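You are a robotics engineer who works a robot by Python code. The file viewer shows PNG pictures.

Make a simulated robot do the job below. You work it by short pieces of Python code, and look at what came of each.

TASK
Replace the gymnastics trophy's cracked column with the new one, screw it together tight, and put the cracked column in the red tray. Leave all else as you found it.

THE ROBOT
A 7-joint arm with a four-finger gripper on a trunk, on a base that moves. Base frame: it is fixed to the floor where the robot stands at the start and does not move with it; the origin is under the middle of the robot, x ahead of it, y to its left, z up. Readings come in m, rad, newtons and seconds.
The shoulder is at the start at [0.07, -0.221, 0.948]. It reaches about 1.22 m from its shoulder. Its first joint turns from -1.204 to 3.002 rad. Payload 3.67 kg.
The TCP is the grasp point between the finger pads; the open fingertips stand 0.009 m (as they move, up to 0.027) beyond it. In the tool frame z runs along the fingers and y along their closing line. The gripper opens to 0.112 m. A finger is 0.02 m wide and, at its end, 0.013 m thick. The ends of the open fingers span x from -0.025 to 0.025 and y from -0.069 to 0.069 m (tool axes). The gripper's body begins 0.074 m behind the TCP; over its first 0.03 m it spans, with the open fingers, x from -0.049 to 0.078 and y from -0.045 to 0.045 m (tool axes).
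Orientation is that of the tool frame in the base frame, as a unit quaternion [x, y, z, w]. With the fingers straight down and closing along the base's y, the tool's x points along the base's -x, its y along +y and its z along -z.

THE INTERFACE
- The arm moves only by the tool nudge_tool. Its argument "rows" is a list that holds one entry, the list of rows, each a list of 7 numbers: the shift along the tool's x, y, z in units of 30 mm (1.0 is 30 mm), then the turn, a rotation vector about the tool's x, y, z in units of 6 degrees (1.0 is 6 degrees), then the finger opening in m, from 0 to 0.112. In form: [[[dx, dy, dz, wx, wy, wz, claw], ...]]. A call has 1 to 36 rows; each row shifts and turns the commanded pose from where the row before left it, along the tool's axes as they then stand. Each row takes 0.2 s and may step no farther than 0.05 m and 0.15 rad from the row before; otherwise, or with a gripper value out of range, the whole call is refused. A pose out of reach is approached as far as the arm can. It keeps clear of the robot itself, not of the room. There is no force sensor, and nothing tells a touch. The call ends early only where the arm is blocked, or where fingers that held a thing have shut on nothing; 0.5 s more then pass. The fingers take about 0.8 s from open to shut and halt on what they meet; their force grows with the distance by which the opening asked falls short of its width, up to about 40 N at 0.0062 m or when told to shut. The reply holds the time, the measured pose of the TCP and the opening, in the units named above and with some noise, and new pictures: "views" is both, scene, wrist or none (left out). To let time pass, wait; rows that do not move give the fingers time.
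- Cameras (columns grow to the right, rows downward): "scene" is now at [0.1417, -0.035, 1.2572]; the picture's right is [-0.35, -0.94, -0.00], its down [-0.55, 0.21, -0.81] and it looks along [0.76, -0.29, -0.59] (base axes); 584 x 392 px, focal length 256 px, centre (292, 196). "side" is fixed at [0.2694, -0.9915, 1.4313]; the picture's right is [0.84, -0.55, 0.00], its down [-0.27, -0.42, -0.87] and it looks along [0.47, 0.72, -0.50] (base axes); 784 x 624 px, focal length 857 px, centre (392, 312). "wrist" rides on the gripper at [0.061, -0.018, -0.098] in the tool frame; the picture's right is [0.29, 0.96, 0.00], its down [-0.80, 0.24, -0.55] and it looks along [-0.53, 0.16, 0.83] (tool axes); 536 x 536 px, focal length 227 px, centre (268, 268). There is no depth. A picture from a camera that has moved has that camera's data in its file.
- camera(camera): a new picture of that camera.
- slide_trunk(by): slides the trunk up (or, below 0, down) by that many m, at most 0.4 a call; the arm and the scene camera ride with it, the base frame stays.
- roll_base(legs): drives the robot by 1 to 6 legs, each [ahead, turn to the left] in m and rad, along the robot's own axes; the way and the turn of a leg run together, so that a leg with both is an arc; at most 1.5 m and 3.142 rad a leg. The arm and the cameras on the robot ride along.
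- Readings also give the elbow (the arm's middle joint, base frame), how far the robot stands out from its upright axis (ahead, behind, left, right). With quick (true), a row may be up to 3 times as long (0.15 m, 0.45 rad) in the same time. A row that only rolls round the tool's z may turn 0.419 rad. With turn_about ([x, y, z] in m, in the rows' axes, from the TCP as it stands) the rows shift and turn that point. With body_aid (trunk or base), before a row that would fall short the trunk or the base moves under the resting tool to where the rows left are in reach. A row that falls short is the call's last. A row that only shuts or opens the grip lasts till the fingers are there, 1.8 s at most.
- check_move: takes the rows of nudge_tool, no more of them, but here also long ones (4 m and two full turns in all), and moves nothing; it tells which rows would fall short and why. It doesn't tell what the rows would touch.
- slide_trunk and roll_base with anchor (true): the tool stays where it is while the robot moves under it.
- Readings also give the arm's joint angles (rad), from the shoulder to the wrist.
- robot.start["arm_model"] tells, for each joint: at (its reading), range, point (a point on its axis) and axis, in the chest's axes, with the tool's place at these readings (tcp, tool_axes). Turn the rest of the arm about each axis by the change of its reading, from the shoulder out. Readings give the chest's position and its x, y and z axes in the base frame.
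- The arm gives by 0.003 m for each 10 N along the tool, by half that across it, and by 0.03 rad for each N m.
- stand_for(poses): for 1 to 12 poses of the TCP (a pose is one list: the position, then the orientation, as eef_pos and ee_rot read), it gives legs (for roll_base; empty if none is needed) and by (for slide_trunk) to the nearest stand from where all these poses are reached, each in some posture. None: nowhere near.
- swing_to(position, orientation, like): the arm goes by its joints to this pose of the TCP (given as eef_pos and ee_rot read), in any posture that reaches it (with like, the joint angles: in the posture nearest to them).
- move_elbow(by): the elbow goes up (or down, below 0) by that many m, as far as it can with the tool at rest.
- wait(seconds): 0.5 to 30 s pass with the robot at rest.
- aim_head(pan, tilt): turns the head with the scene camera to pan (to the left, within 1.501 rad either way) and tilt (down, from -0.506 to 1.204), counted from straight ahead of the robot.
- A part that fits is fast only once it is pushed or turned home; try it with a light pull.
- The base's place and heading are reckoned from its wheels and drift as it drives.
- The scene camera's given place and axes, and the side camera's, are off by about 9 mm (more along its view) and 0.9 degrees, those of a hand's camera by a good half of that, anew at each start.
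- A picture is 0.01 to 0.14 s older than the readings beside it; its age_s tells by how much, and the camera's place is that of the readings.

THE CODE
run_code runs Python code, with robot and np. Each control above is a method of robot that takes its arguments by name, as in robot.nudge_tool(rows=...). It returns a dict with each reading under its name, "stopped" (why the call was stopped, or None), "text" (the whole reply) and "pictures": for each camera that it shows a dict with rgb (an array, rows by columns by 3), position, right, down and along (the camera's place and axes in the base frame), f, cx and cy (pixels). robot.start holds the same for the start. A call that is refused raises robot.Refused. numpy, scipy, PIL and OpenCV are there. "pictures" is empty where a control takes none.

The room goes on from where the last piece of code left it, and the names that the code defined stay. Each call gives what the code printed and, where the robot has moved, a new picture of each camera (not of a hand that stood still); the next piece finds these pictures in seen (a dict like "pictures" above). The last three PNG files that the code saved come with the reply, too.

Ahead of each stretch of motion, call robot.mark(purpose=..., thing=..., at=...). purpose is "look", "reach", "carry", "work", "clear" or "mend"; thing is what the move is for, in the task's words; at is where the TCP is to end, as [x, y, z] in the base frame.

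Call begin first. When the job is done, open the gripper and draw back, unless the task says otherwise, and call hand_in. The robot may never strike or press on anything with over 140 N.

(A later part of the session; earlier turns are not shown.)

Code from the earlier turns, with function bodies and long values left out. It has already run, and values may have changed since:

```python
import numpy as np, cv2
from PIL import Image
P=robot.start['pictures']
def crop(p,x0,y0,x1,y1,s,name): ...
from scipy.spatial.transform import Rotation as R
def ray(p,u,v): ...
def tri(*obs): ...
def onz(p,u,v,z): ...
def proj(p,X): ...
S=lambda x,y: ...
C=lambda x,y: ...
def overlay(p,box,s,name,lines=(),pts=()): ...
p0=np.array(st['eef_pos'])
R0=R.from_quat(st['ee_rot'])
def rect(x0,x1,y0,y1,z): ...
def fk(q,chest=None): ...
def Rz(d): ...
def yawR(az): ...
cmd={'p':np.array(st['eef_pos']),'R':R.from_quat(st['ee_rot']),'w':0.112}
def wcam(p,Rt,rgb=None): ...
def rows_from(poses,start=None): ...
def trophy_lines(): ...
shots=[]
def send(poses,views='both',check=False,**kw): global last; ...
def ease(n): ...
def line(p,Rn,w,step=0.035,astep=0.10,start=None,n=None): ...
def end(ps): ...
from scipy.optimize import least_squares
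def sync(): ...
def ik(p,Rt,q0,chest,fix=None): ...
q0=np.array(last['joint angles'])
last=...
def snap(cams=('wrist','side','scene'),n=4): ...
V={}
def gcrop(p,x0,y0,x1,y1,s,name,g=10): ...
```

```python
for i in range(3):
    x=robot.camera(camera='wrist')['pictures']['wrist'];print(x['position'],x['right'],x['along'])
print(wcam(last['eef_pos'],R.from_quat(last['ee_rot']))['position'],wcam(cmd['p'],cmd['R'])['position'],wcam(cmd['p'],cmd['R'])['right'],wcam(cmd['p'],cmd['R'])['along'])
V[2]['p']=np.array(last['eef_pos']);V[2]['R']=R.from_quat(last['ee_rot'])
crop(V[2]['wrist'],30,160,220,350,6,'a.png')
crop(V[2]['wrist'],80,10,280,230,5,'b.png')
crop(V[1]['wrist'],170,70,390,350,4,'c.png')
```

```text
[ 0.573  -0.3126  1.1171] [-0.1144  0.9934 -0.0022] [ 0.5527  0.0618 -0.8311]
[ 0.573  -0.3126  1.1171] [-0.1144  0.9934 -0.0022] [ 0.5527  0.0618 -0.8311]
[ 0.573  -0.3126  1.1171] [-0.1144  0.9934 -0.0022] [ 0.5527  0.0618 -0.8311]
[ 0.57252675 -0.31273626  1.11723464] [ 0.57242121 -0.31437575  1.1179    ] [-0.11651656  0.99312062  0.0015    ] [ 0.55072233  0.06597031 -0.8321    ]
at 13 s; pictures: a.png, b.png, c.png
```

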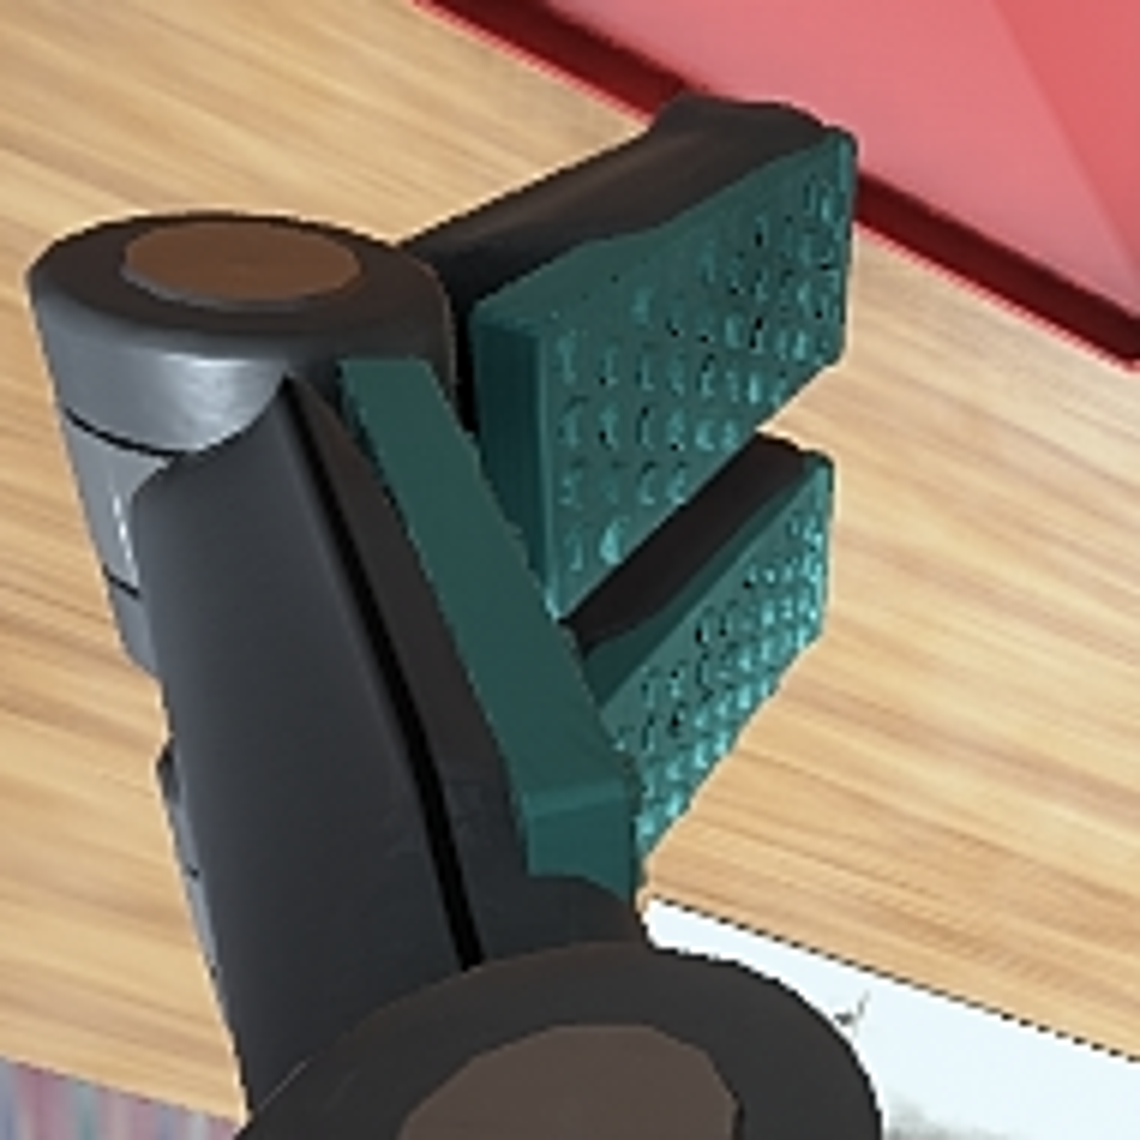

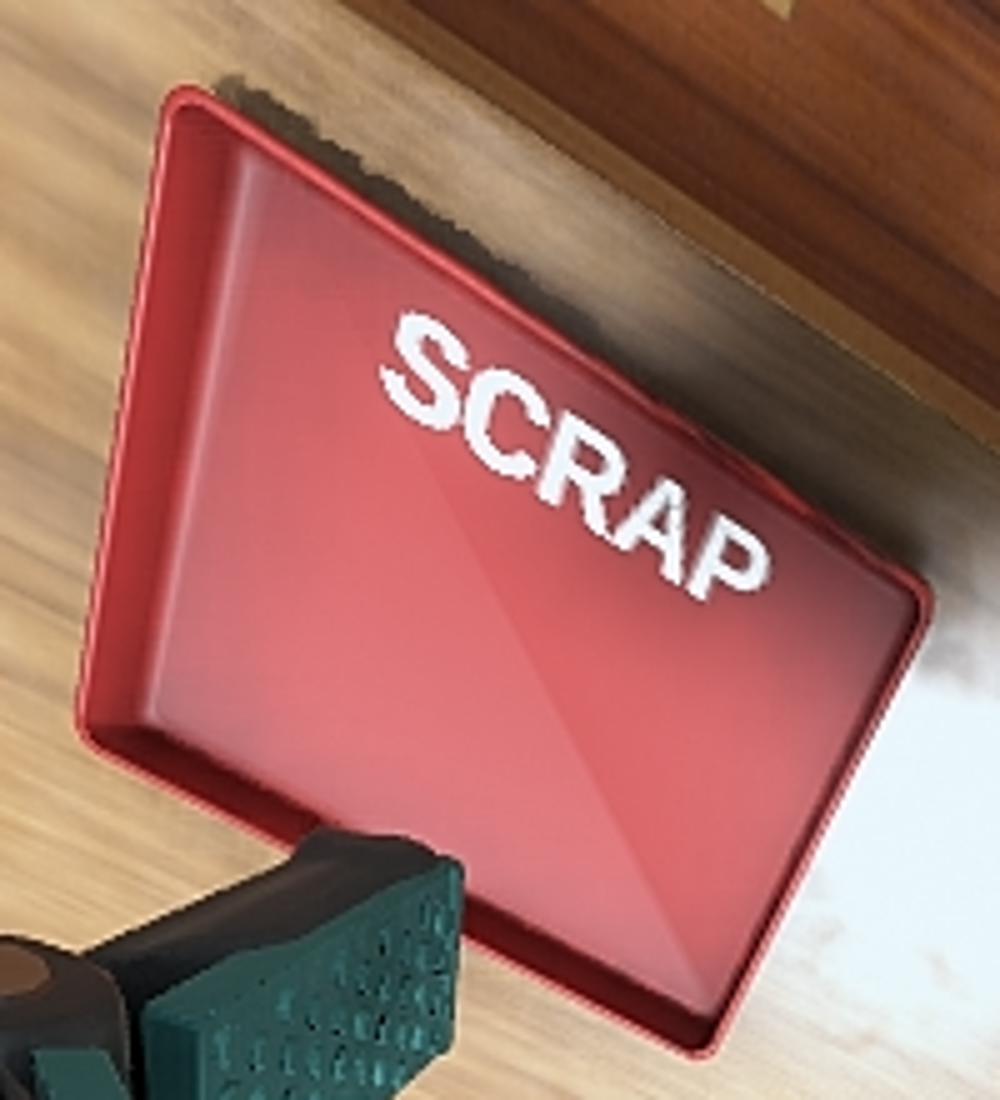

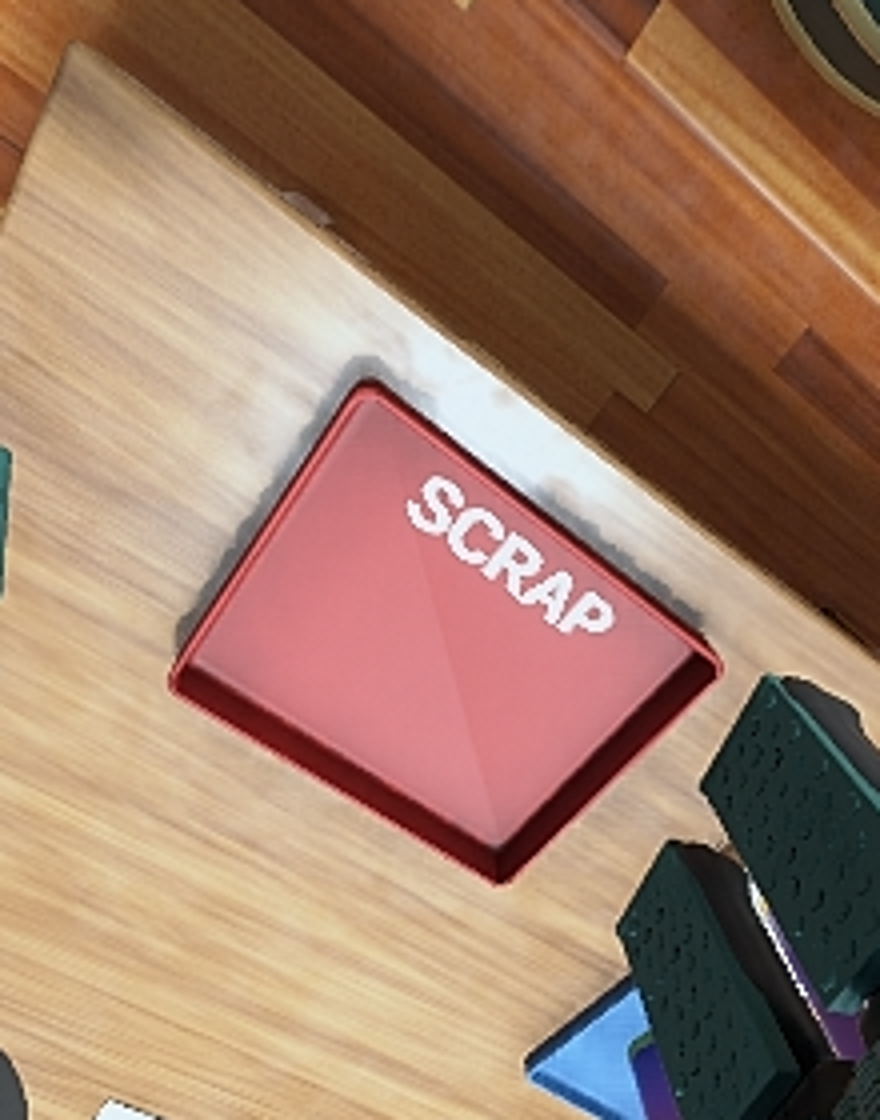

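```python
crop(V[2]['side'],280,464,480,624,5,'a.png')
crop(V[2]['side'],230,120,400,350,5,'b.png')
crop(V[1]['side'],180,230,380,480,4,'c.png')
```

```text
Traceback (most recent call last):
  File "code12", line 4, in <module>
    crop(V[1]['side'],180,230,380,480,4,'c.png')
         ~~~~^^^^^^^^
KeyError: 'side'
at 13 s; pictures: a.png, b.png
```

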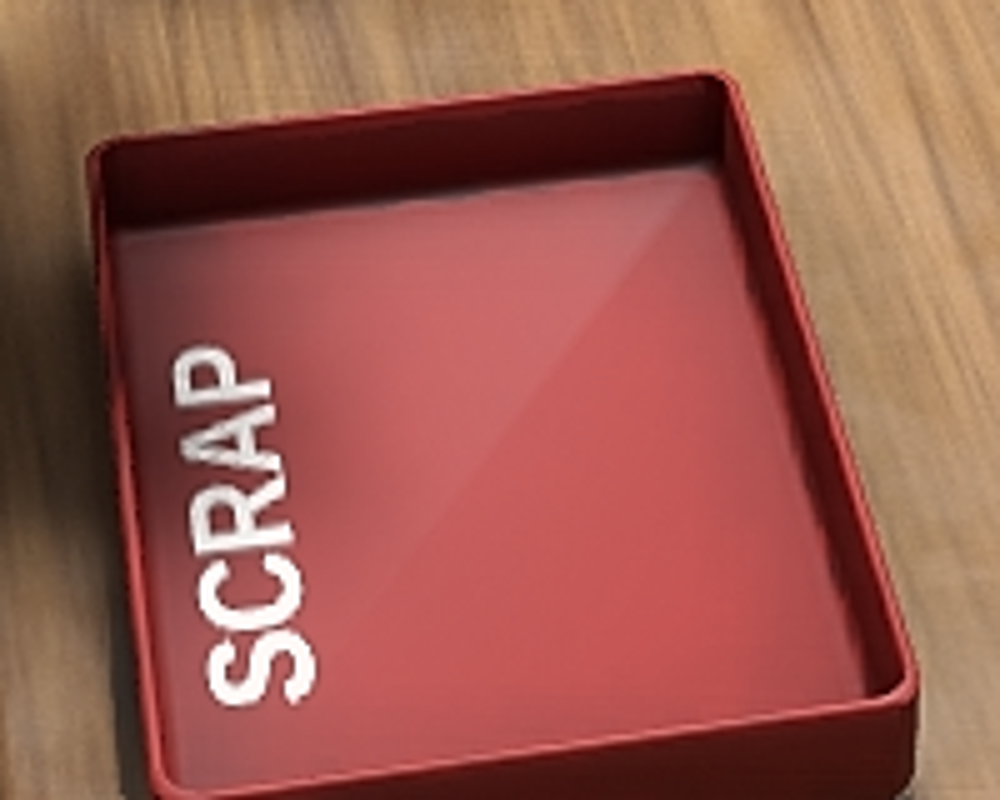

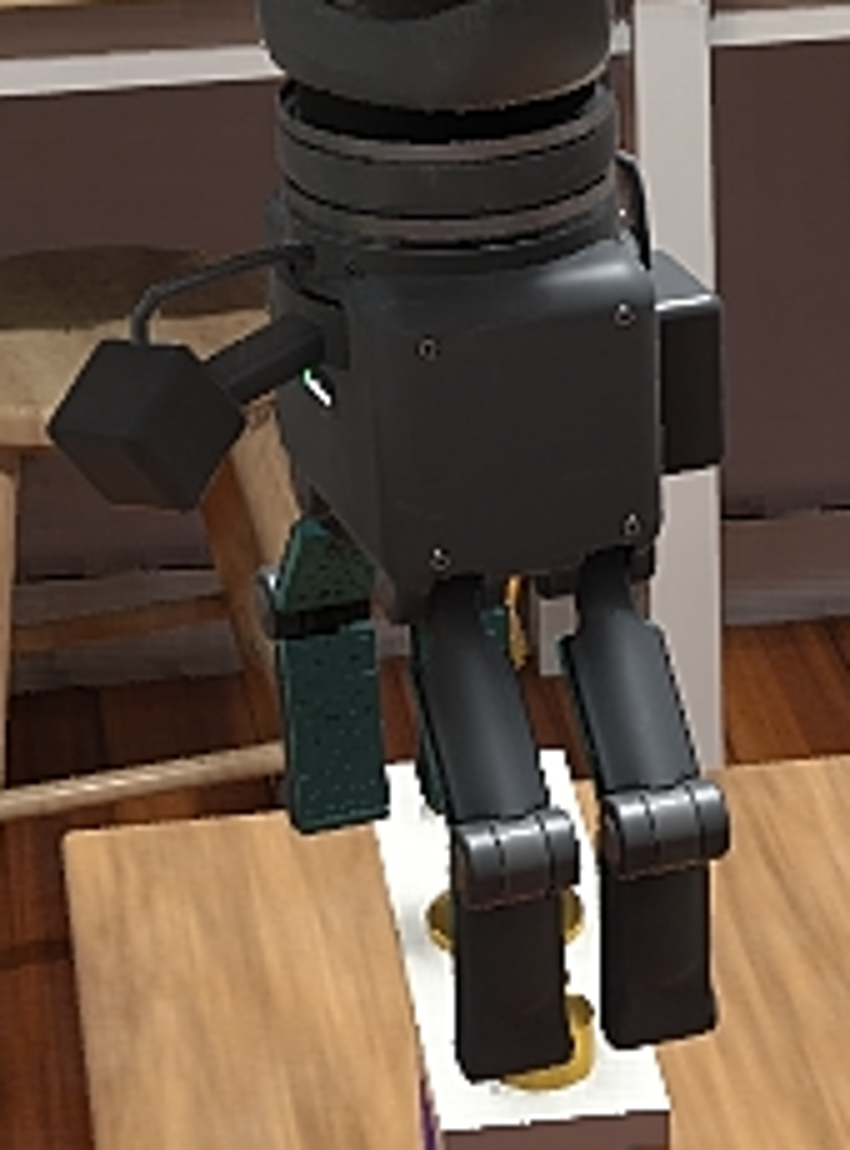

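```python
OBS=[]
def add(v,c,x0,y0,s,d,sig=0.5):
    for k,(x,y) in d.items(): OBS.append((v,c,k,x0+x/s,y0+y/s,sig))
add(2,'side',230,260,4,{('bt',-1,-1):(321,733),('bt',-1,1):(606,700),('bt',1,-1):(262,377),('bb',-1,-1):(325,797),('bb',-1,1):(605,764),('pt',-1,-1):(355,346),('pt',-1,1):(535,328),('pt',1,1):(451,41),('pb',-1,-1):(357,375),('pb',-1,1):(535,357),'new':(845,272),'tabL':(50,106)})
add(0,'side',280,180,4,{('nut',-1):(231,516),('nut',1):(172,312),'hL':(177,86),'hR':(194,140),('ped',):(201,410)})
add(2,'wrist',240,160,6,{('bt',-1,-1):(437,124),('bt',-1,1):(249,416),('bt',1,-1):(1044,502),('pt',-1,-1):(553,425),('pt',-1,1):(376,660),('pb',-1,-1):(538,404),'new':(344,995),('nut',-1):(610,720),('pad',1,2):(728,472),('pad',1,1):(633,642),('pad',1,-1):(585,725),('pad',1,-2):(503,855)})
add(2,'wrist',30,160,6,{('pad',-1,2):(856,138),('pad',-1,1):(842,360),('pad',-1,-1):(833,462),('pad',-1,-2):(822,632)})
add(2,'side',230,120,5,{('pad',1,2):(297,834),('pad',1,1):(389,820)},0.8)
add(0,'side',90,250,3,{('pad',1,2):(327,769),('pad',1,1):(408,742)},1)
add(0,'wrist',0,130,2,{('pad',-1,2):(316,102),('pad',-1,1):(313,180),('pad',-1,-1):(311,217),('pad',-1,-2):(309,275),('pad',1,2):(746,230),('pad',1,1):(712,286),('pad',1,-1):(694,313),('pad',1,-2):(665,357),'tabR':(534,88),'tabL':(1007,487),'r++':(648,399),'r-+':(527,317)},1)
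add(2,'side',280,464,5,{'P':(270,388),'R':(291,538),'S':(285,692),'r+-':(95,147),'r++':(728,74),'r-+':(908,695)},0.8)
add(2,'wrist',80,10,5,{'P':(697,597),'R':(546,494),'S':(388,372),'r+-':(928,597),'r++':(703,1054),'r-+':(84,735),'r--':(180,94)},0.7)
add(1,'wrist',170,70,4,{'P':(565,631),'R':(492,575),'S':(412,505),'r+-':(722,668),'r++':(500,884),'r-+':(171,685),'r--':(367,390),'tabR':(78,45)},0.7)
add(2,'wrist',0,0,1,{'tabL':(530,271)},1)
add(2,'scene',210,185,6,{('bt',1,-1):(120,520),('bt',-1,-1):(495,528),('bt',-1,1):(498,404),('pt',1,-1):(108,327),('pt',-1,-1):(478,337),('pt',1,1):(130,254),('pt',-1,1):(481,261),'new':(374,176),'hL':(231,93),'hR':(327,93),'r++':(651,363),'r-+':(963,372),'r--':(1010,581),'r+-':(655,570)})
add(0,'scene',200,80,7,{('nut',1):(180,578),'new':(485,567),('ped',):(370,583),('pt',1,1):(141,617),('pt',1,-1):(106,692),('bt',-1,1):(657,868),('bt',1,-1):(132,991),('bt',-1,-1):(651,1003),'hL':(275,316),'hR':(410,322)})
V[0]['w']=.112;V[1]['w']=.1021;V[2]['w']=.1021
def camR(p): return R.from_matrix(np.array([p['right'],p['down'],p['along']]).T)
def mk(p,pos,Rc):
    M=Rc.as_matrix();return dict(p,position=pos,right=M[:,0],down=M[:,1],along=M[:,2])
par={'side':np.zeros(6),'scene':np.zeros(6),'wrist':np.zeros(6),'T':np.array([.729,-.149,1.18]),'B':np.array([.107,.046,.761,.735]),'Pl':np.array([.098,.028,.894,.884]),'N':np.array([.071,.929,.928]),'padx':np.array([.005,.025])}
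def cal(v,c,pr=None):
    pr=pr or par;p=(V[v] if not isinstance(v,dict) else v)[c];Rc=camR(p);d=pr[c]
    pos=p['position']+Rc.apply(d[:3]);Rc=Rc*R.from_rotvec(d[3:])
    if c=='wrist' and not isinstance(v,dict) and ('v',v) in pr:
        e=pr[('v',v)];pos=pos+e[:3];Rc=R.from_rotvec(e[3:])*Rc
    return mk(p,pos,Rc)
def TP(a,n,z,T=None):
    T=par['T'] if T is None else T
    return np.array([T[0]+a*np.cos(T[2])+n*np.sin(T[2]),T[1]+a*np.sin(T[2])-n*np.cos(T[2]),z])
def point(k,v,pr):
    if isinstance(k,str): return pr[k]
    T=pr['T']
    if k[0] in('bt','bb'): B=pr['B'];return TP(k[1]*B[0],k[2]*B[1],B[2 if k[0]=='bt' else 3],T)
    if k[0] in('pt','pb'): B=pr['Pl'];return TP(k[1]*B[0],k[2]*B[1],B[2 if k[0]=='pt' else 3],T)
    if k[0]=='nut': return TP(k[1]*pr['N'][0],0,pr['N'][1],T)
    if k[0]=='ped': return TP(0,0,pr['N'][2],T)
    if k[0]=='pad':
        g=pr[('tip',v)];return V[v]['p']+V[v]['R'].apply([np.sign(k[2])*pr['padx'][abs(k[2])-1],k[1]*(V[v]['w']/2+g[1]),g[0]])
def BA(verbose=True):
    global par
    for v,c,k,u,w,s in OBS:
        if isinstance(k,str) and k not in par: par[k]=tri(*[(V[o[0]][o[1]],o[3],o[4]) for o in OBS if o[2]==k])[0]
        if k[0]=='pad': par.setdefault(('tip',v),np.array([.012,0]))
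        if c=='wrist': par.setdefault(('v',v),np.zeros(6))
    keys=list(par);sz=np.cumsum([0]+[len(par[k]) for k in keys])
    un=lambda x:{k:x[sz[i]:sz[i+1]] for i,k in enumerate(keys)}
    def f(x):
        pr=un(x);cs={};e=[]
        for v,c,k,u,w,s in OBS:
            if (v,c) not in cs: cs[v,c]=cal(v,c,pr)
            e+=list((proj(cs[v,c],point(k,v,pr))-[u,w])/s)
        for c,a,b in(('side',.008,.012),('scene',.008,.012),('wrist',.004,.007)): e+=list(pr[c]/([a]*3+[b]*3))
        e+=list((pr['padx']-[.005,.025])/.0005)
        for k in keys:
            if k[0]=='v' and not isinstance(k,str): e+=list(pr[k]/([.0004]*3+[.0015]*3))
            if k[0]=='tip': e.append(pr[k][1]/.0005)
        e.append((pr[('tip',0)][0]-.009)/.0007)
        return np.array(e)
    s=least_squares(f,np.concatenate([par[k] for k in keys]),x_scale=1e-3,loss='soft_l1',f_scale=2);par=un(s.x)
    sd=un(np.sqrt(np.diag(np.linalg.inv(s.jac.T@s.jac))));e=f(s.x)
    print('rms',np.sqrt(np.mean(e**2)))
    for k in keys:
        if verbose: print(k,par[k].round(4),(sd[k]*1e3).round(1))
    for i,o in enumerate(OBS):
        if np.abs(e[2*i:2*i+2]).max()>2: print('out',o[:3],(e[2*i:2*i+2]*o[5]).round(1))
np.set_printoptions(suppress=True,linewidth=160)
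BA()
print(TP(-par['N'][0],0,0),TP(par['N'][0],0,0),np.degrees(par['T'][2]))
```

```text
rms 0.5440747352619854
side [-0.     -0.0032 -0.0006  0.0066 -0.0044  0.0026] [1.6 2.1 2.7 2.3 1.7 1.9]
scene [ 0.007  -0.0055  0.0017 -0.0037  0.0022 -0.0015] [3.3 3.6 2.7 4.6 4.  2.6]
wrist [ 0.0056 -0.0008 -0.0028 -0.0005  0.0026 -0.0033] [0.5 0.6 1.1 2.5 2.4 1.8]
T [ 0.72   -0.1548  1.1788] [0.8 0.8 2.6]
B [0.1043 0.0441 0.7758 0.7507] [0.5 0.3 1.5 1.6]
Pl [0.0948 0.0268 0.9077 0.8975] [0.5 0.2 1.3 1.3]
N [0.0705 0.9411 0.9403] [0.7 1.3 1.4]
padx [0.0052 0.0248] [0.1 0.2]
new [ 0.8377 -0.2298  0.8729] [1.4 1.  1.6]
tabL [0.755  0.2212 0.7589] [ 5.5 13.7  8.1]
hL [ 0.7283 -0.1337  1.0396] [1.2 1.3 1.4]
hR [ 0.7108 -0.1751  1.0403] [1.1 1.3 1.4]
('v', 2) [-0.0002 -0.0001  0.     -0.0004 -0.0001 -0.0007] [0.4 0.3 0.4 1.3 1.3 1.3]
('tip', 2) [0.0137 0.    ] [1.1 0.3]
('tip', 0) [0.0091 0.0003] [0.7 0.4]
('v', 0) [ 0.0003  0.0001  0.0001  0.0003 -0.0006  0.0003] [0.4 0.3 0.4 1.3 1.4 1.3]
tabR [ 0.4358 -0.5896  0.7514] [1.1 1.4 4.5]
r++ [ 0.7182 -0.3672  0.7766] [1.3 1.  1.9]
r-+ [ 0.6437 -0.5358  0.7773] [1.  1.  1.6]
P [ 0.593  -0.3729  0.7517] [0.9 0.9 1.8]
R [ 0.5747 -0.4127  0.7518] [0.9 0.9 1.7]
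S [ 0.5532 -0.4502  0.7535] [0.9 0.9 1.6]
r+- [ 0.5849 -0.3087  0.7762] [0.9 1.  1.9]
r-- [ 0.512  -0.4786  0.7753] [0.9 1.  2.1]
('v', 1) [-0.0001  0.     -0.      0.0001  0.0008  0.0006] [0.4 0.4 0.4 1.3 1.3 1.4]
out (2, 'scene', 'r+-') [ 1.  -0.6]
[ 0.69304589 -0.21999181  0.        ] [ 0.74692638 -0.08965686  0.        ] 67.53978721155704
at 13 s; pictures: none, as the robot has not moved
```

```python
def toolcam(v,c):
    p=cal(v,c);Vv=V[v] if not isinstance(v,dict) else v;Ri=Vv['R'].inv();return mk(p,Ri.apply(p['position']-Vv['p']),Ri*camR(p))
A=toolcam(0,'side');B=toolcam(2,'side');Cc=toolcam(0,'scene');Wt=toolcam(2,'wrist')
print(A['position'],B['position'],Cc['position'],Wt['position'])
for nm,a,b in[('screw +x top',(476,489),(428,348)),('screw -x top',(666,419),(624,313)),('screw +x low',(497,673),(441,559)),('screw -x low',(678,600),(631,524)),('bump top',(733,349),(718,296)),('bump low',(741,495),(720,461))]:
    print(nm,tri((A,90+a[0]/3,250+a[1]/3),(B,230+b[0]/5,120+b[1]/5)))
print('led',tri((A,90+360/3,250+497/3),(B,230+318/5,120+390/5),(Cc,440+662/6,10+534/6)))
L=[(rect(-.029,.029,-.045,.045,z),c) for z,c in[(-.074,'red'),(-.104,'yellow'),(-.134,'cyan')]]
overlay(B,(230,120,400,300),5,'a.png',L);overlay(Cc,(480,40,584,150),9,'b.png',L);overlay(Wt,(0,250,536,536),2,'c.png',[(rect(0,.029,-.045,.045,z),c) for z,c in[(-.074,'red'),(-.084,'yellow')]])
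```

```text
[ 0.15691802 -0.39444581 -0.40075735] [ 0.23683456 -0.74201456 -0.41269333] [ 0.28335938  0.55294184 -0.22704984] [ 0.06342084 -0.01529267 -0.09966174]
screw +x top (array([ 0.0191, -0.0408, -0.1285]), [0.0003, 0.0003])
screw -x top (array([-0.0187, -0.0418, -0.1297]), [0.0002, 0.0002])
screw +x low (array([ 0.0193, -0.0422, -0.0874]), [0.0003, 0.0003])
screw -x low (array([-0.0186, -0.0423, -0.0878]), [0.0001, 0.0001])
bump top (array([-0.0486, -0.0132, -0.1186]), [0.0, 0.0])
bump low (array([-0.0463, -0.0183, -0.0867]), [0.0001, 0.0001])
led (array([ 0.0275, -0.0004, -0.1064]), [0.0012, 0.0011, 0.0009])
at 13 s; pictures: a.png, b.png, c.png
```

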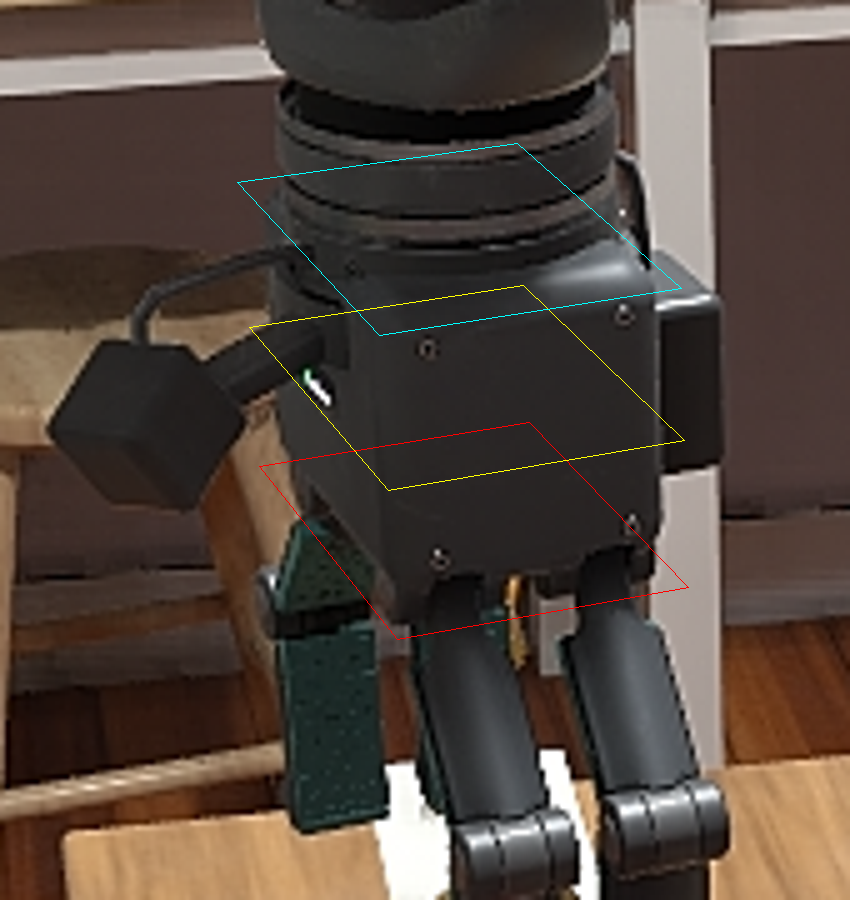

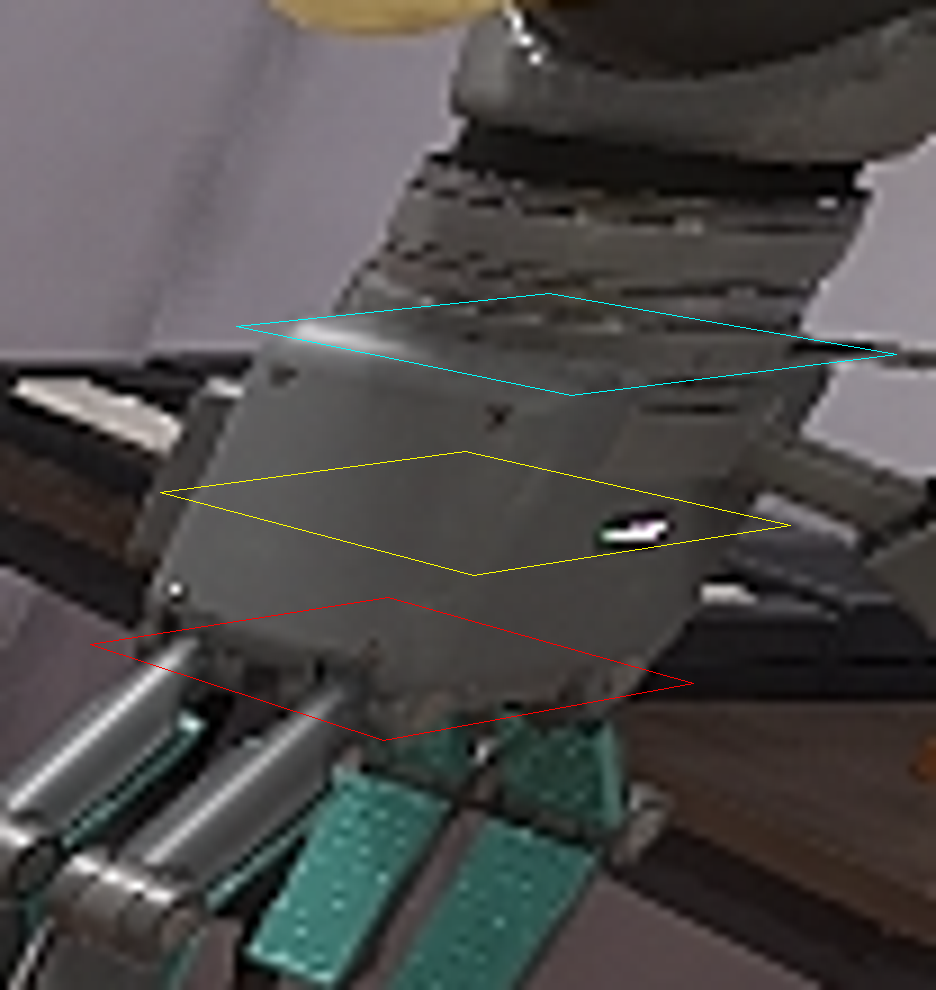

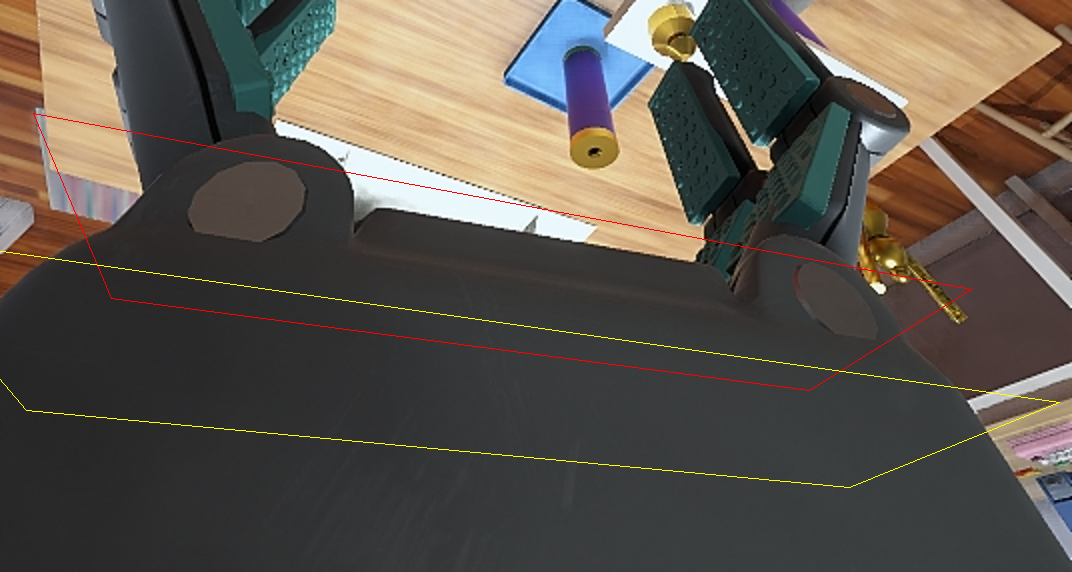

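```python
G=np.array([0,0,0.0233])
def nutpose(c,az,w,al=9):
    Rt=yawR(az)*R.from_euler('y',-al,degrees=True)
    return (np.array(c)-Rt.apply(G),Rt,w)
NR=np.array([0.693,-0.220,0.917])
pp=nutpose(NR+[0,0,.036],175,.046);print(pp[0],pp[1].apply([0,0,-1]))
def arc(c0,c1,a0,a1,w0,w1=None,al=9,da=8.3):
    w1=w0 if w1 is None else w1
    n=int(np.ceil(abs(a1-a0)/da+1));s=np.ones(n)
    if n>2: s[0]=s[-1]=.5
    u=np.cumsum(s)/s.sum()
    return [nutpose(np.array(c0)+(np.array(c1)-c0)*t,a0+(a1-a0)*t,w0+(w1-w0)*t,al) for t in u]
ps=line(*pp,step=0.02)
send(ps+arc(NR+[0,0,.036],NR,175,322,.046),check=True)
robot.mark(purpose='reach',thing='right nut of the trophy',at=nutpose(NR,175,0)[0].tolist())
r=send(ps,views=None)
def grab(i):
    V[i]=snap(n=3);V[i]['p']=np.array(last['eef_pos']);V[i]['R']=R.from_quat(last['ee_rot']);V[i]['w']=last['gripper_width'];V[i]['cmd']=dict(cmd)
grab(3)
crop(V[3]['wrist'],150,130,420,400,4,'a.png');crop(V[3]['side'],230,120,410,380,4,'b.png')
```

```text
[ 0.68936895 -0.21968232  0.97601314] [-0.15583918  0.01363416  0.98768834]
every row is in reach
n 6 t 14.5 stopped None pos [0.6893, -0.2194, 0.9745] err mm [-0.1  0.3 -1.5] deg [-0.06 -0.07 -0.18] w 0.0456 q [2.573, 0.127, 0.101, 2.042, -0.452, -0.419, 0.499]
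at 14 s; pictures: scene, wrist, side, a.png, b.png
```

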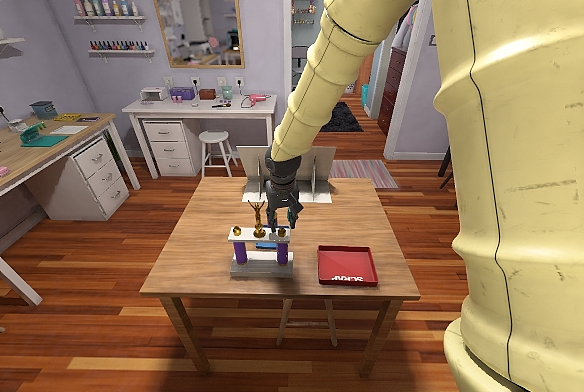

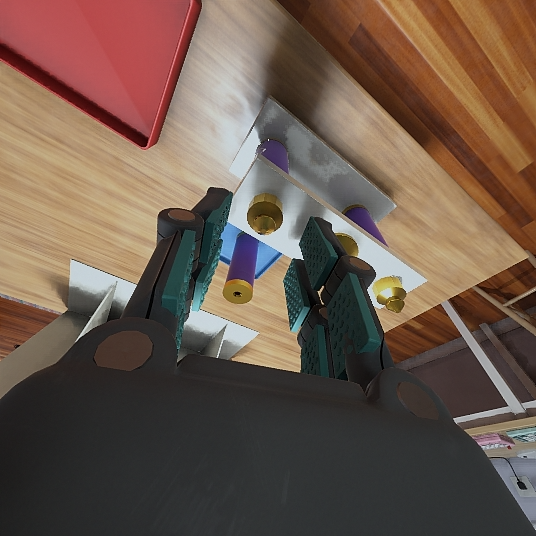

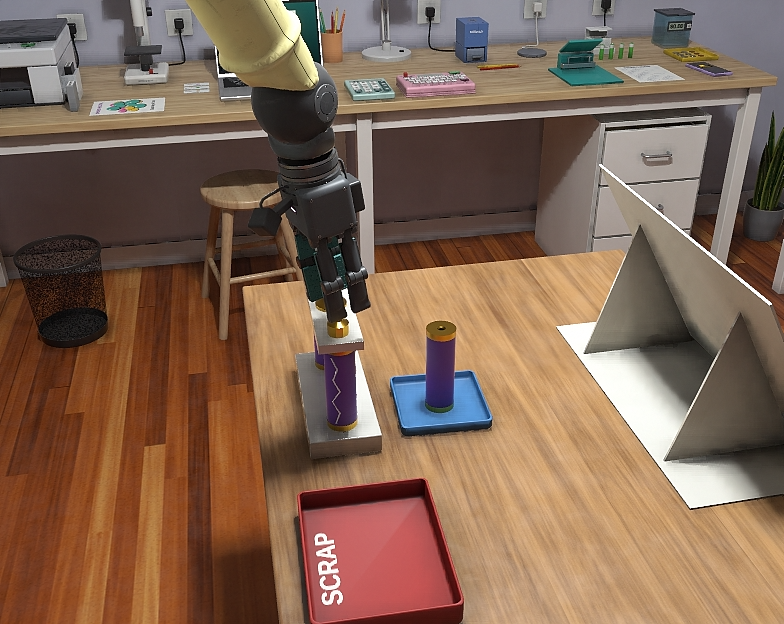

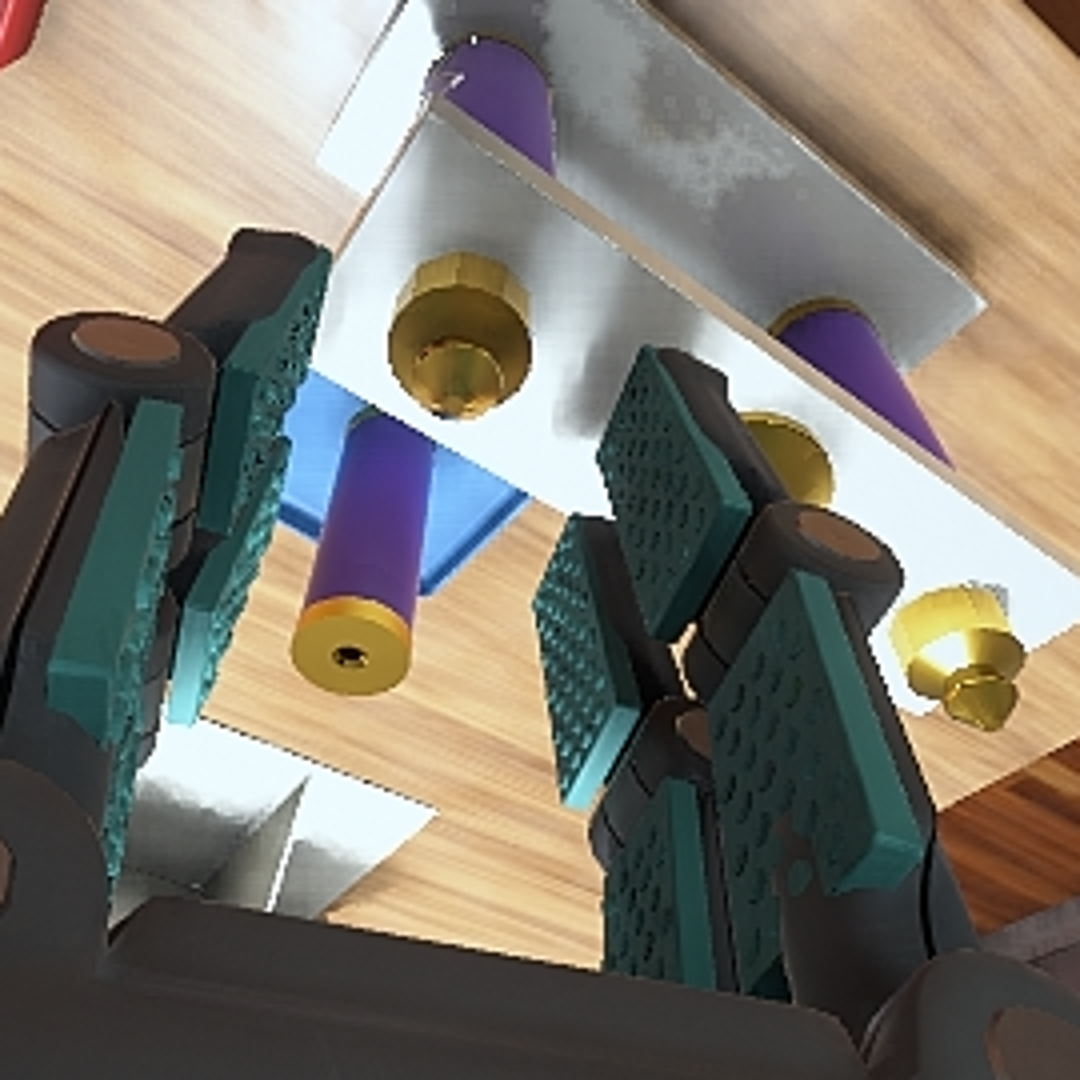

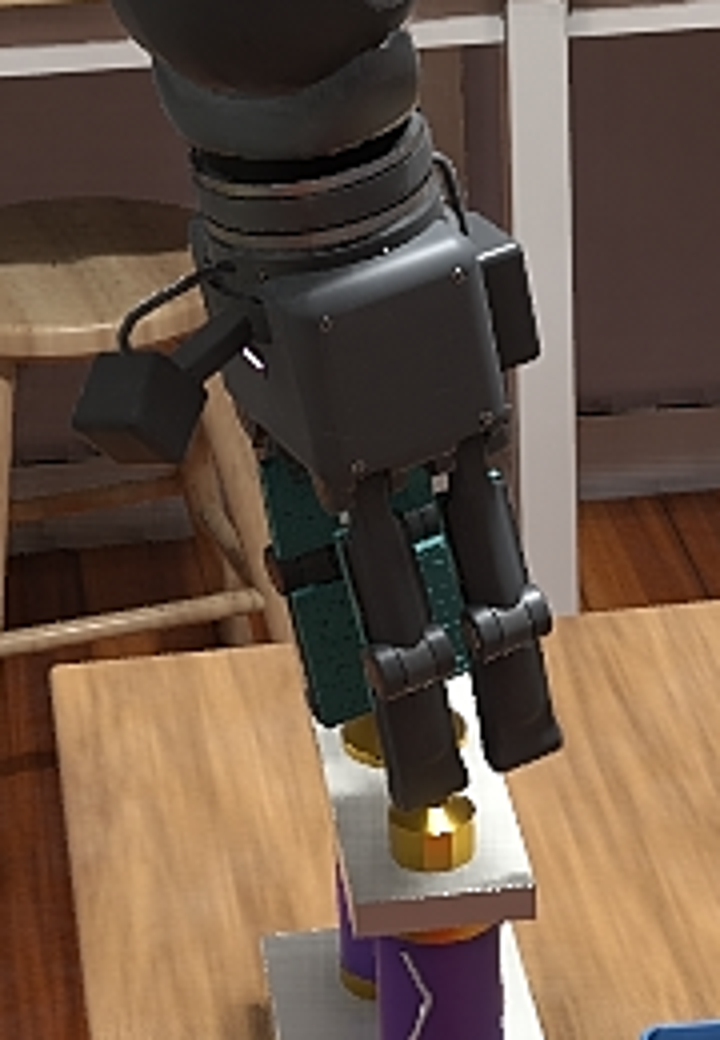

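```python
add(3,'wrist',150,130,4,{('bt',-1,1):(316,160),('bt',1,-1):(988,304),('pt',-1,-1):(433,110),'new':(350,655),('nut',-1):(456,418),('nut',1):(996,730),('pad',1,2):(646,346),('pad',1,1):(596,458),('pad',1,-1):(571,515),('pad',1,-2):(531,603),('pad',-1,2):(333,253)})
add(3,'side',230,120,4,{('pad',1,2):(323,728)},0.8)
add(2,'wrist',0,250,2,{'hR':(961,320)},1)
BA()
def circ(c,r,z,n=24,ph=0): t=np.linspace(0,2*np.pi,n+1)+ph;return np.c_[c[0]+r*np.cos(t),c[1]+r*np.sin(t),np.full(n+1,z)]
nR=TP(-par['N'][0],0,0);nL=TP(par['N'][0],0,0);zp=par['Pl'][2];print(nR,nL,zp)
def prect(L,W,z,T=None): return [TP(a*L,b*W,z,T) for a,b in[(1,1),(1,-1),(-1,-1),(-1,1),(1,1)]]
L=[(circ(c,.013,zp+h),'red') for c in(nR,nL) for h in(0,.013)]+[(prect(*par['Pl'][:3]),'blue'),(prect(*par['B'][:3]),'blue')]
overlay(cal(3,'wrist'),(220,150,440,330),5,'a.png',L);overlay(cal(0,'side'),(300,250,380,370),10,'b.png',L)
```

```text
rms 2.267717692664465
side [ 0.0013 -0.0043 -0.0029  0.0058 -0.0058  0.0017] [1.5 2.  2.6 2.1 1.4 1.8]
scene [ 0.0056 -0.0069  0.0013 -0.0056  0.0029 -0.0024] [3.2 3.6 2.5 4.5 4.  2.5]
wrist [ 0.0053 -0.001  -0.0025 -0.0004  0.005  -0.0033] [0.4 0.6 1.  2.1 1.9 1.6]
T [ 0.72   -0.154   1.1802] [0.6 0.5 2.2]
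B [0.1044 0.0441 0.7751 0.7499] [0.4 0.3 1.4 1.5]
Pl [0.095  0.027  0.9074 0.8973] [0.4 0.2 1.2 1.2]
N [0.0698 0.9406 0.9402] [0.4 1.1 1.3]
padx [0.0053 0.0245] [0.1 0.2]
new [ 0.8376 -0.2294  0.8724] [1.2 0.6 1.5]
tabL [0.754  0.2221 0.7587] [ 5.7 14.1  8.3]
hL [ 0.7283 -0.1326  1.0397] [1.1 1.1 1.3]
hR [ 0.7102 -0.1733  1.0438] [1.3 1.2 1.9]
('v', 2) [ 0.0002 -0.0001 -0.0003 -0.0003  0.0003 -0.0007] [0.3 0.3 0.4 1.2 1.2 1.3]
('tip', 2) [ 0.0137 -0.0002] [1.  0.3]
('tip', 0) [0.0092 0.0003] [0.7 0.4]
('v', 0) [ 0.0005  0.0001  0.0001 -0.0001 -0.0007  0.    ] [0.4 0.3 0.4 1.3 1.4 1.3]
tabR [ 0.4359 -0.5893  0.7511] [1.  1.3 4.5]
r++ [ 0.7186 -0.3667  0.7758] [1.2 0.9 1.8]
r-+ [ 0.6443 -0.5356  0.776 ] [0.9 0.9 1.5]
P [ 0.5932 -0.3725  0.7507] [0.9 0.9 1.8]
R [ 0.575  -0.4123  0.7507] [0.8 0.9 1.7]
S [ 0.5535 -0.4499  0.7522] [0.8 0.9 1.6]
r+- [ 0.5849 -0.3082  0.7754] [0.8 0.9 1.8]
r-- [ 0.5123 -0.4785  0.7741] [0.8 1.  2.1]
('v', 1) [-0.0001 -0.     -0.     -0.0003  0.0005  0.0004] [0.4 0.4 0.4 1.3 1.3 1.4]
('v', 3) [-0.0009  0.0001  0.0002  0.0007 -0.0002  0.0007] [0.5 0.3 0.4 1.3 1.3 1.4]
('tip', 3) [ 0.0239 -0.0002] [1.3 0.2]
out (0, 'side', 'hR') [-1.  -2.6]
out (2, 'wrist', ('nut', -1)) [ 1.9 -0.2]
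out (2, 'scene', 'r-+') [-1.1  0.6]
out (2, 'scene', 'r+-') [ 1.  -0.6]
out (0, 'scene', 'hR') [-0.4 -1.8]
out (2, 'wrist', 'hR') [-33.6  -8.5]
[ 0.69344667 -0.21859155  0.        ] [ 0.74661601 -0.08945675  0.        ] 0.9073522367839367
at 14 s; pictures: a.png, b.png
```

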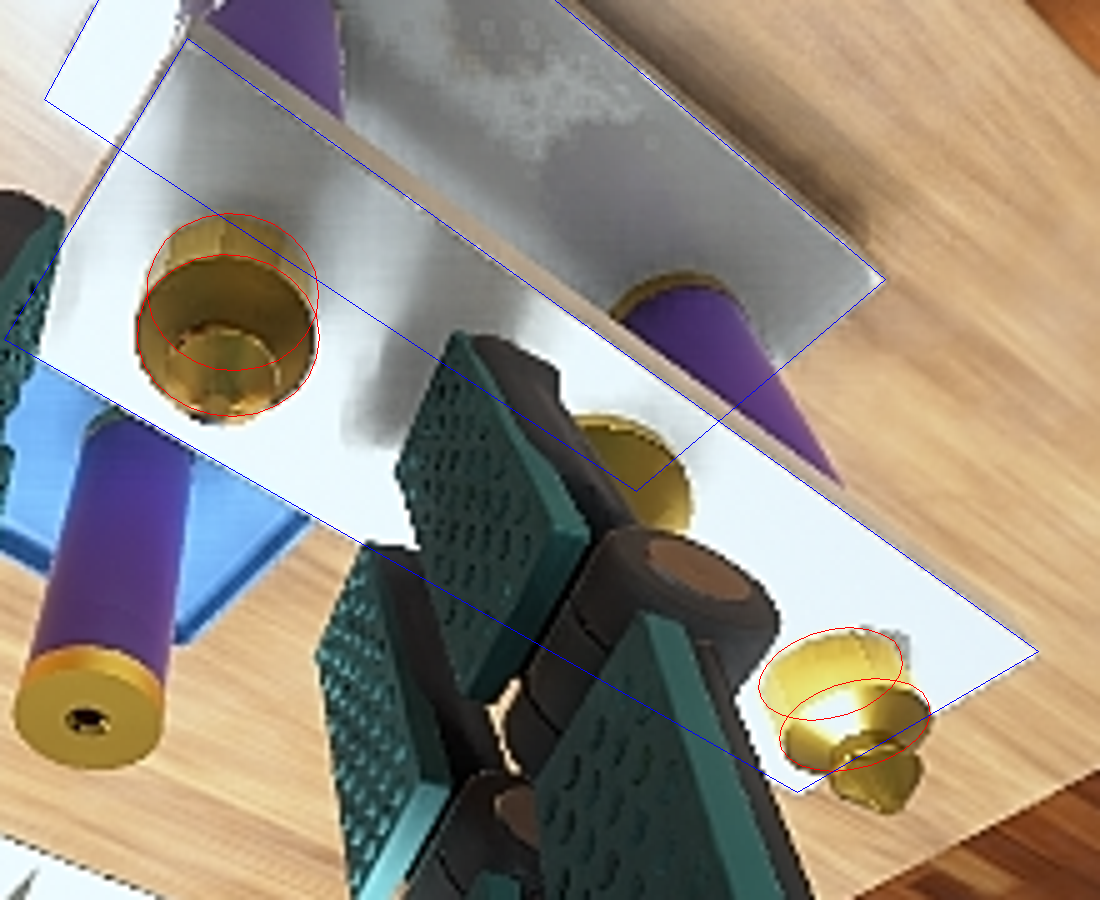

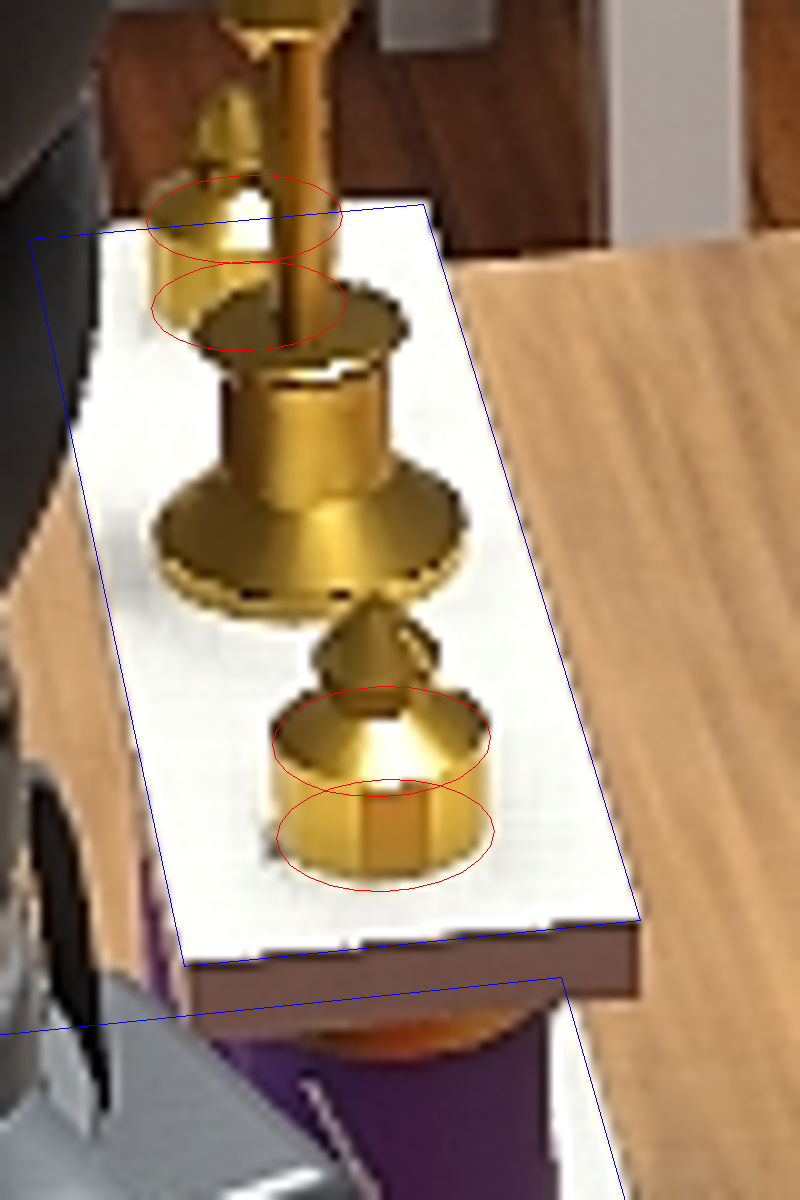

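```python
OBS[-1]=OBS[-1][:2]+('hL',)+OBS[-1][3:]
BA(False)
for k in('T','Pl','N','hL','hR',('tip',3),('v',3)):print(k,par[k].round(4))
for v in range(4):
    Ri=V[v]['R'].inv();print(Ri.apply(V[v]['wrist']['position']-V[v]['p']).round(4),(Ri*camR(V[v]['wrist'])).as_rotvec().round(4))
print(last['text'])
print(fk(last['joint angles'])[0])
nR=TP(-par['N'][0],0,0);nL=TP(par['N'][0],0,0);zp=par['Pl'][2];print(nR,nL,zp,np.linalg.norm((par['hR']-nR)[:2]),np.linalg.norm((par['hL']-nL)[:2]))
```

```text
rms 0.6092125699173819
out (2, 'wrist', ('nut', -1)) [ 1.6 -0.5]
out (2, 'scene', 'r+-') [ 1.1 -0.6]
T [ 0.7199 -0.1541  1.18  ]
Pl [0.0948 0.027  0.907  0.8969]
N [0.0698 0.9405 0.9397]
hL [ 0.7281 -0.1329  1.0392]
hR [ 0.7107 -0.1745  1.0398]
('tip', 3) [ 0.0242 -0.0001]
('v', 3) [-0.0007  0.0001  0.      0.0007 -0.      0.0005]
[ 0.06   -0.0201 -0.0979] [-0.5056 -0.3742  1.2408]
[ 0.0596 -0.0194 -0.0993] [-0.5022 -0.3781  1.2409]
[ 0.0596 -0.0199 -0.0978] [-0.5067 -0.3737  1.2393]
[ 0.0576 -0.0196 -0.0985] [-0.5031 -0.3743  1.2422]
clock: 14.5
eef_pos: [0.6893, -0.2194, 0.9745]
ee_rot: [0.045, 0.996, -0.004, 0.079]
gripper_width: 0.0456
joint angles: [2.573, 0.127, 0.101, 2.042, -0.452, -0.419, 0.499]
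elbow: [0.3808, -0.2863, 1.5815]
joints allow a turn about the tool's z of: [2.443, -4.189]
trunk travel left (down, up): [-0.616, 0.224]
robot x, y, heading: [-0.0, 0.0013, -0.001]
stands out: [0.727, 0.28, 0.3, 0.351]
chest position: [0.0011, -0.0012, 1.1663]
chest axes: [[1.0, 0.0, -0.0001], [0.0, 1.0, 0.0005], [0.0001, -0.0005, 1.0]]
head pan, tilt: [-0.361, 0.628]
[ 0.69048215 -0.22036114  0.97504508]
[ 0.69331128 -0.21863618  0.        ] [ 0.74647696 -0.08957251  0.        ] 0.9069911330620355 0.04742035999420559 0.04709451794156692
at 14 s; pictures: none, as the robot has not moved
```

```python
G=np.array([0,0,0.0223])
NR=np.array([0.6929,-0.2188,0.9172])
r=send(line(*nutpose(NR,175,.036),step=0.012),views=None)
grab(4)
def show(i,wb=(150,150,390,390),sb=(240,180,420,400)):
    crop(V[i]['wrist'],*wb,4,'a.png');crop(V[i]['side'],*sb,5,'b.png')
show(4);crop(V[4]['scene'],220,160,320,280,8,'c.png')
```

```text
n 4 t 15.5 stopped None pos [0.688, -0.218, 0.9398] err mm [-1.4  0.5  0.6] deg [-0.06 -0.07 -0.18] w 0.0379 q [2.515, 0.106, 0.087, 2.044, -0.454, -0.351, 0.506]
at 16 s; pictures: scene, wrist, side, a.png, b.png, c.png
```

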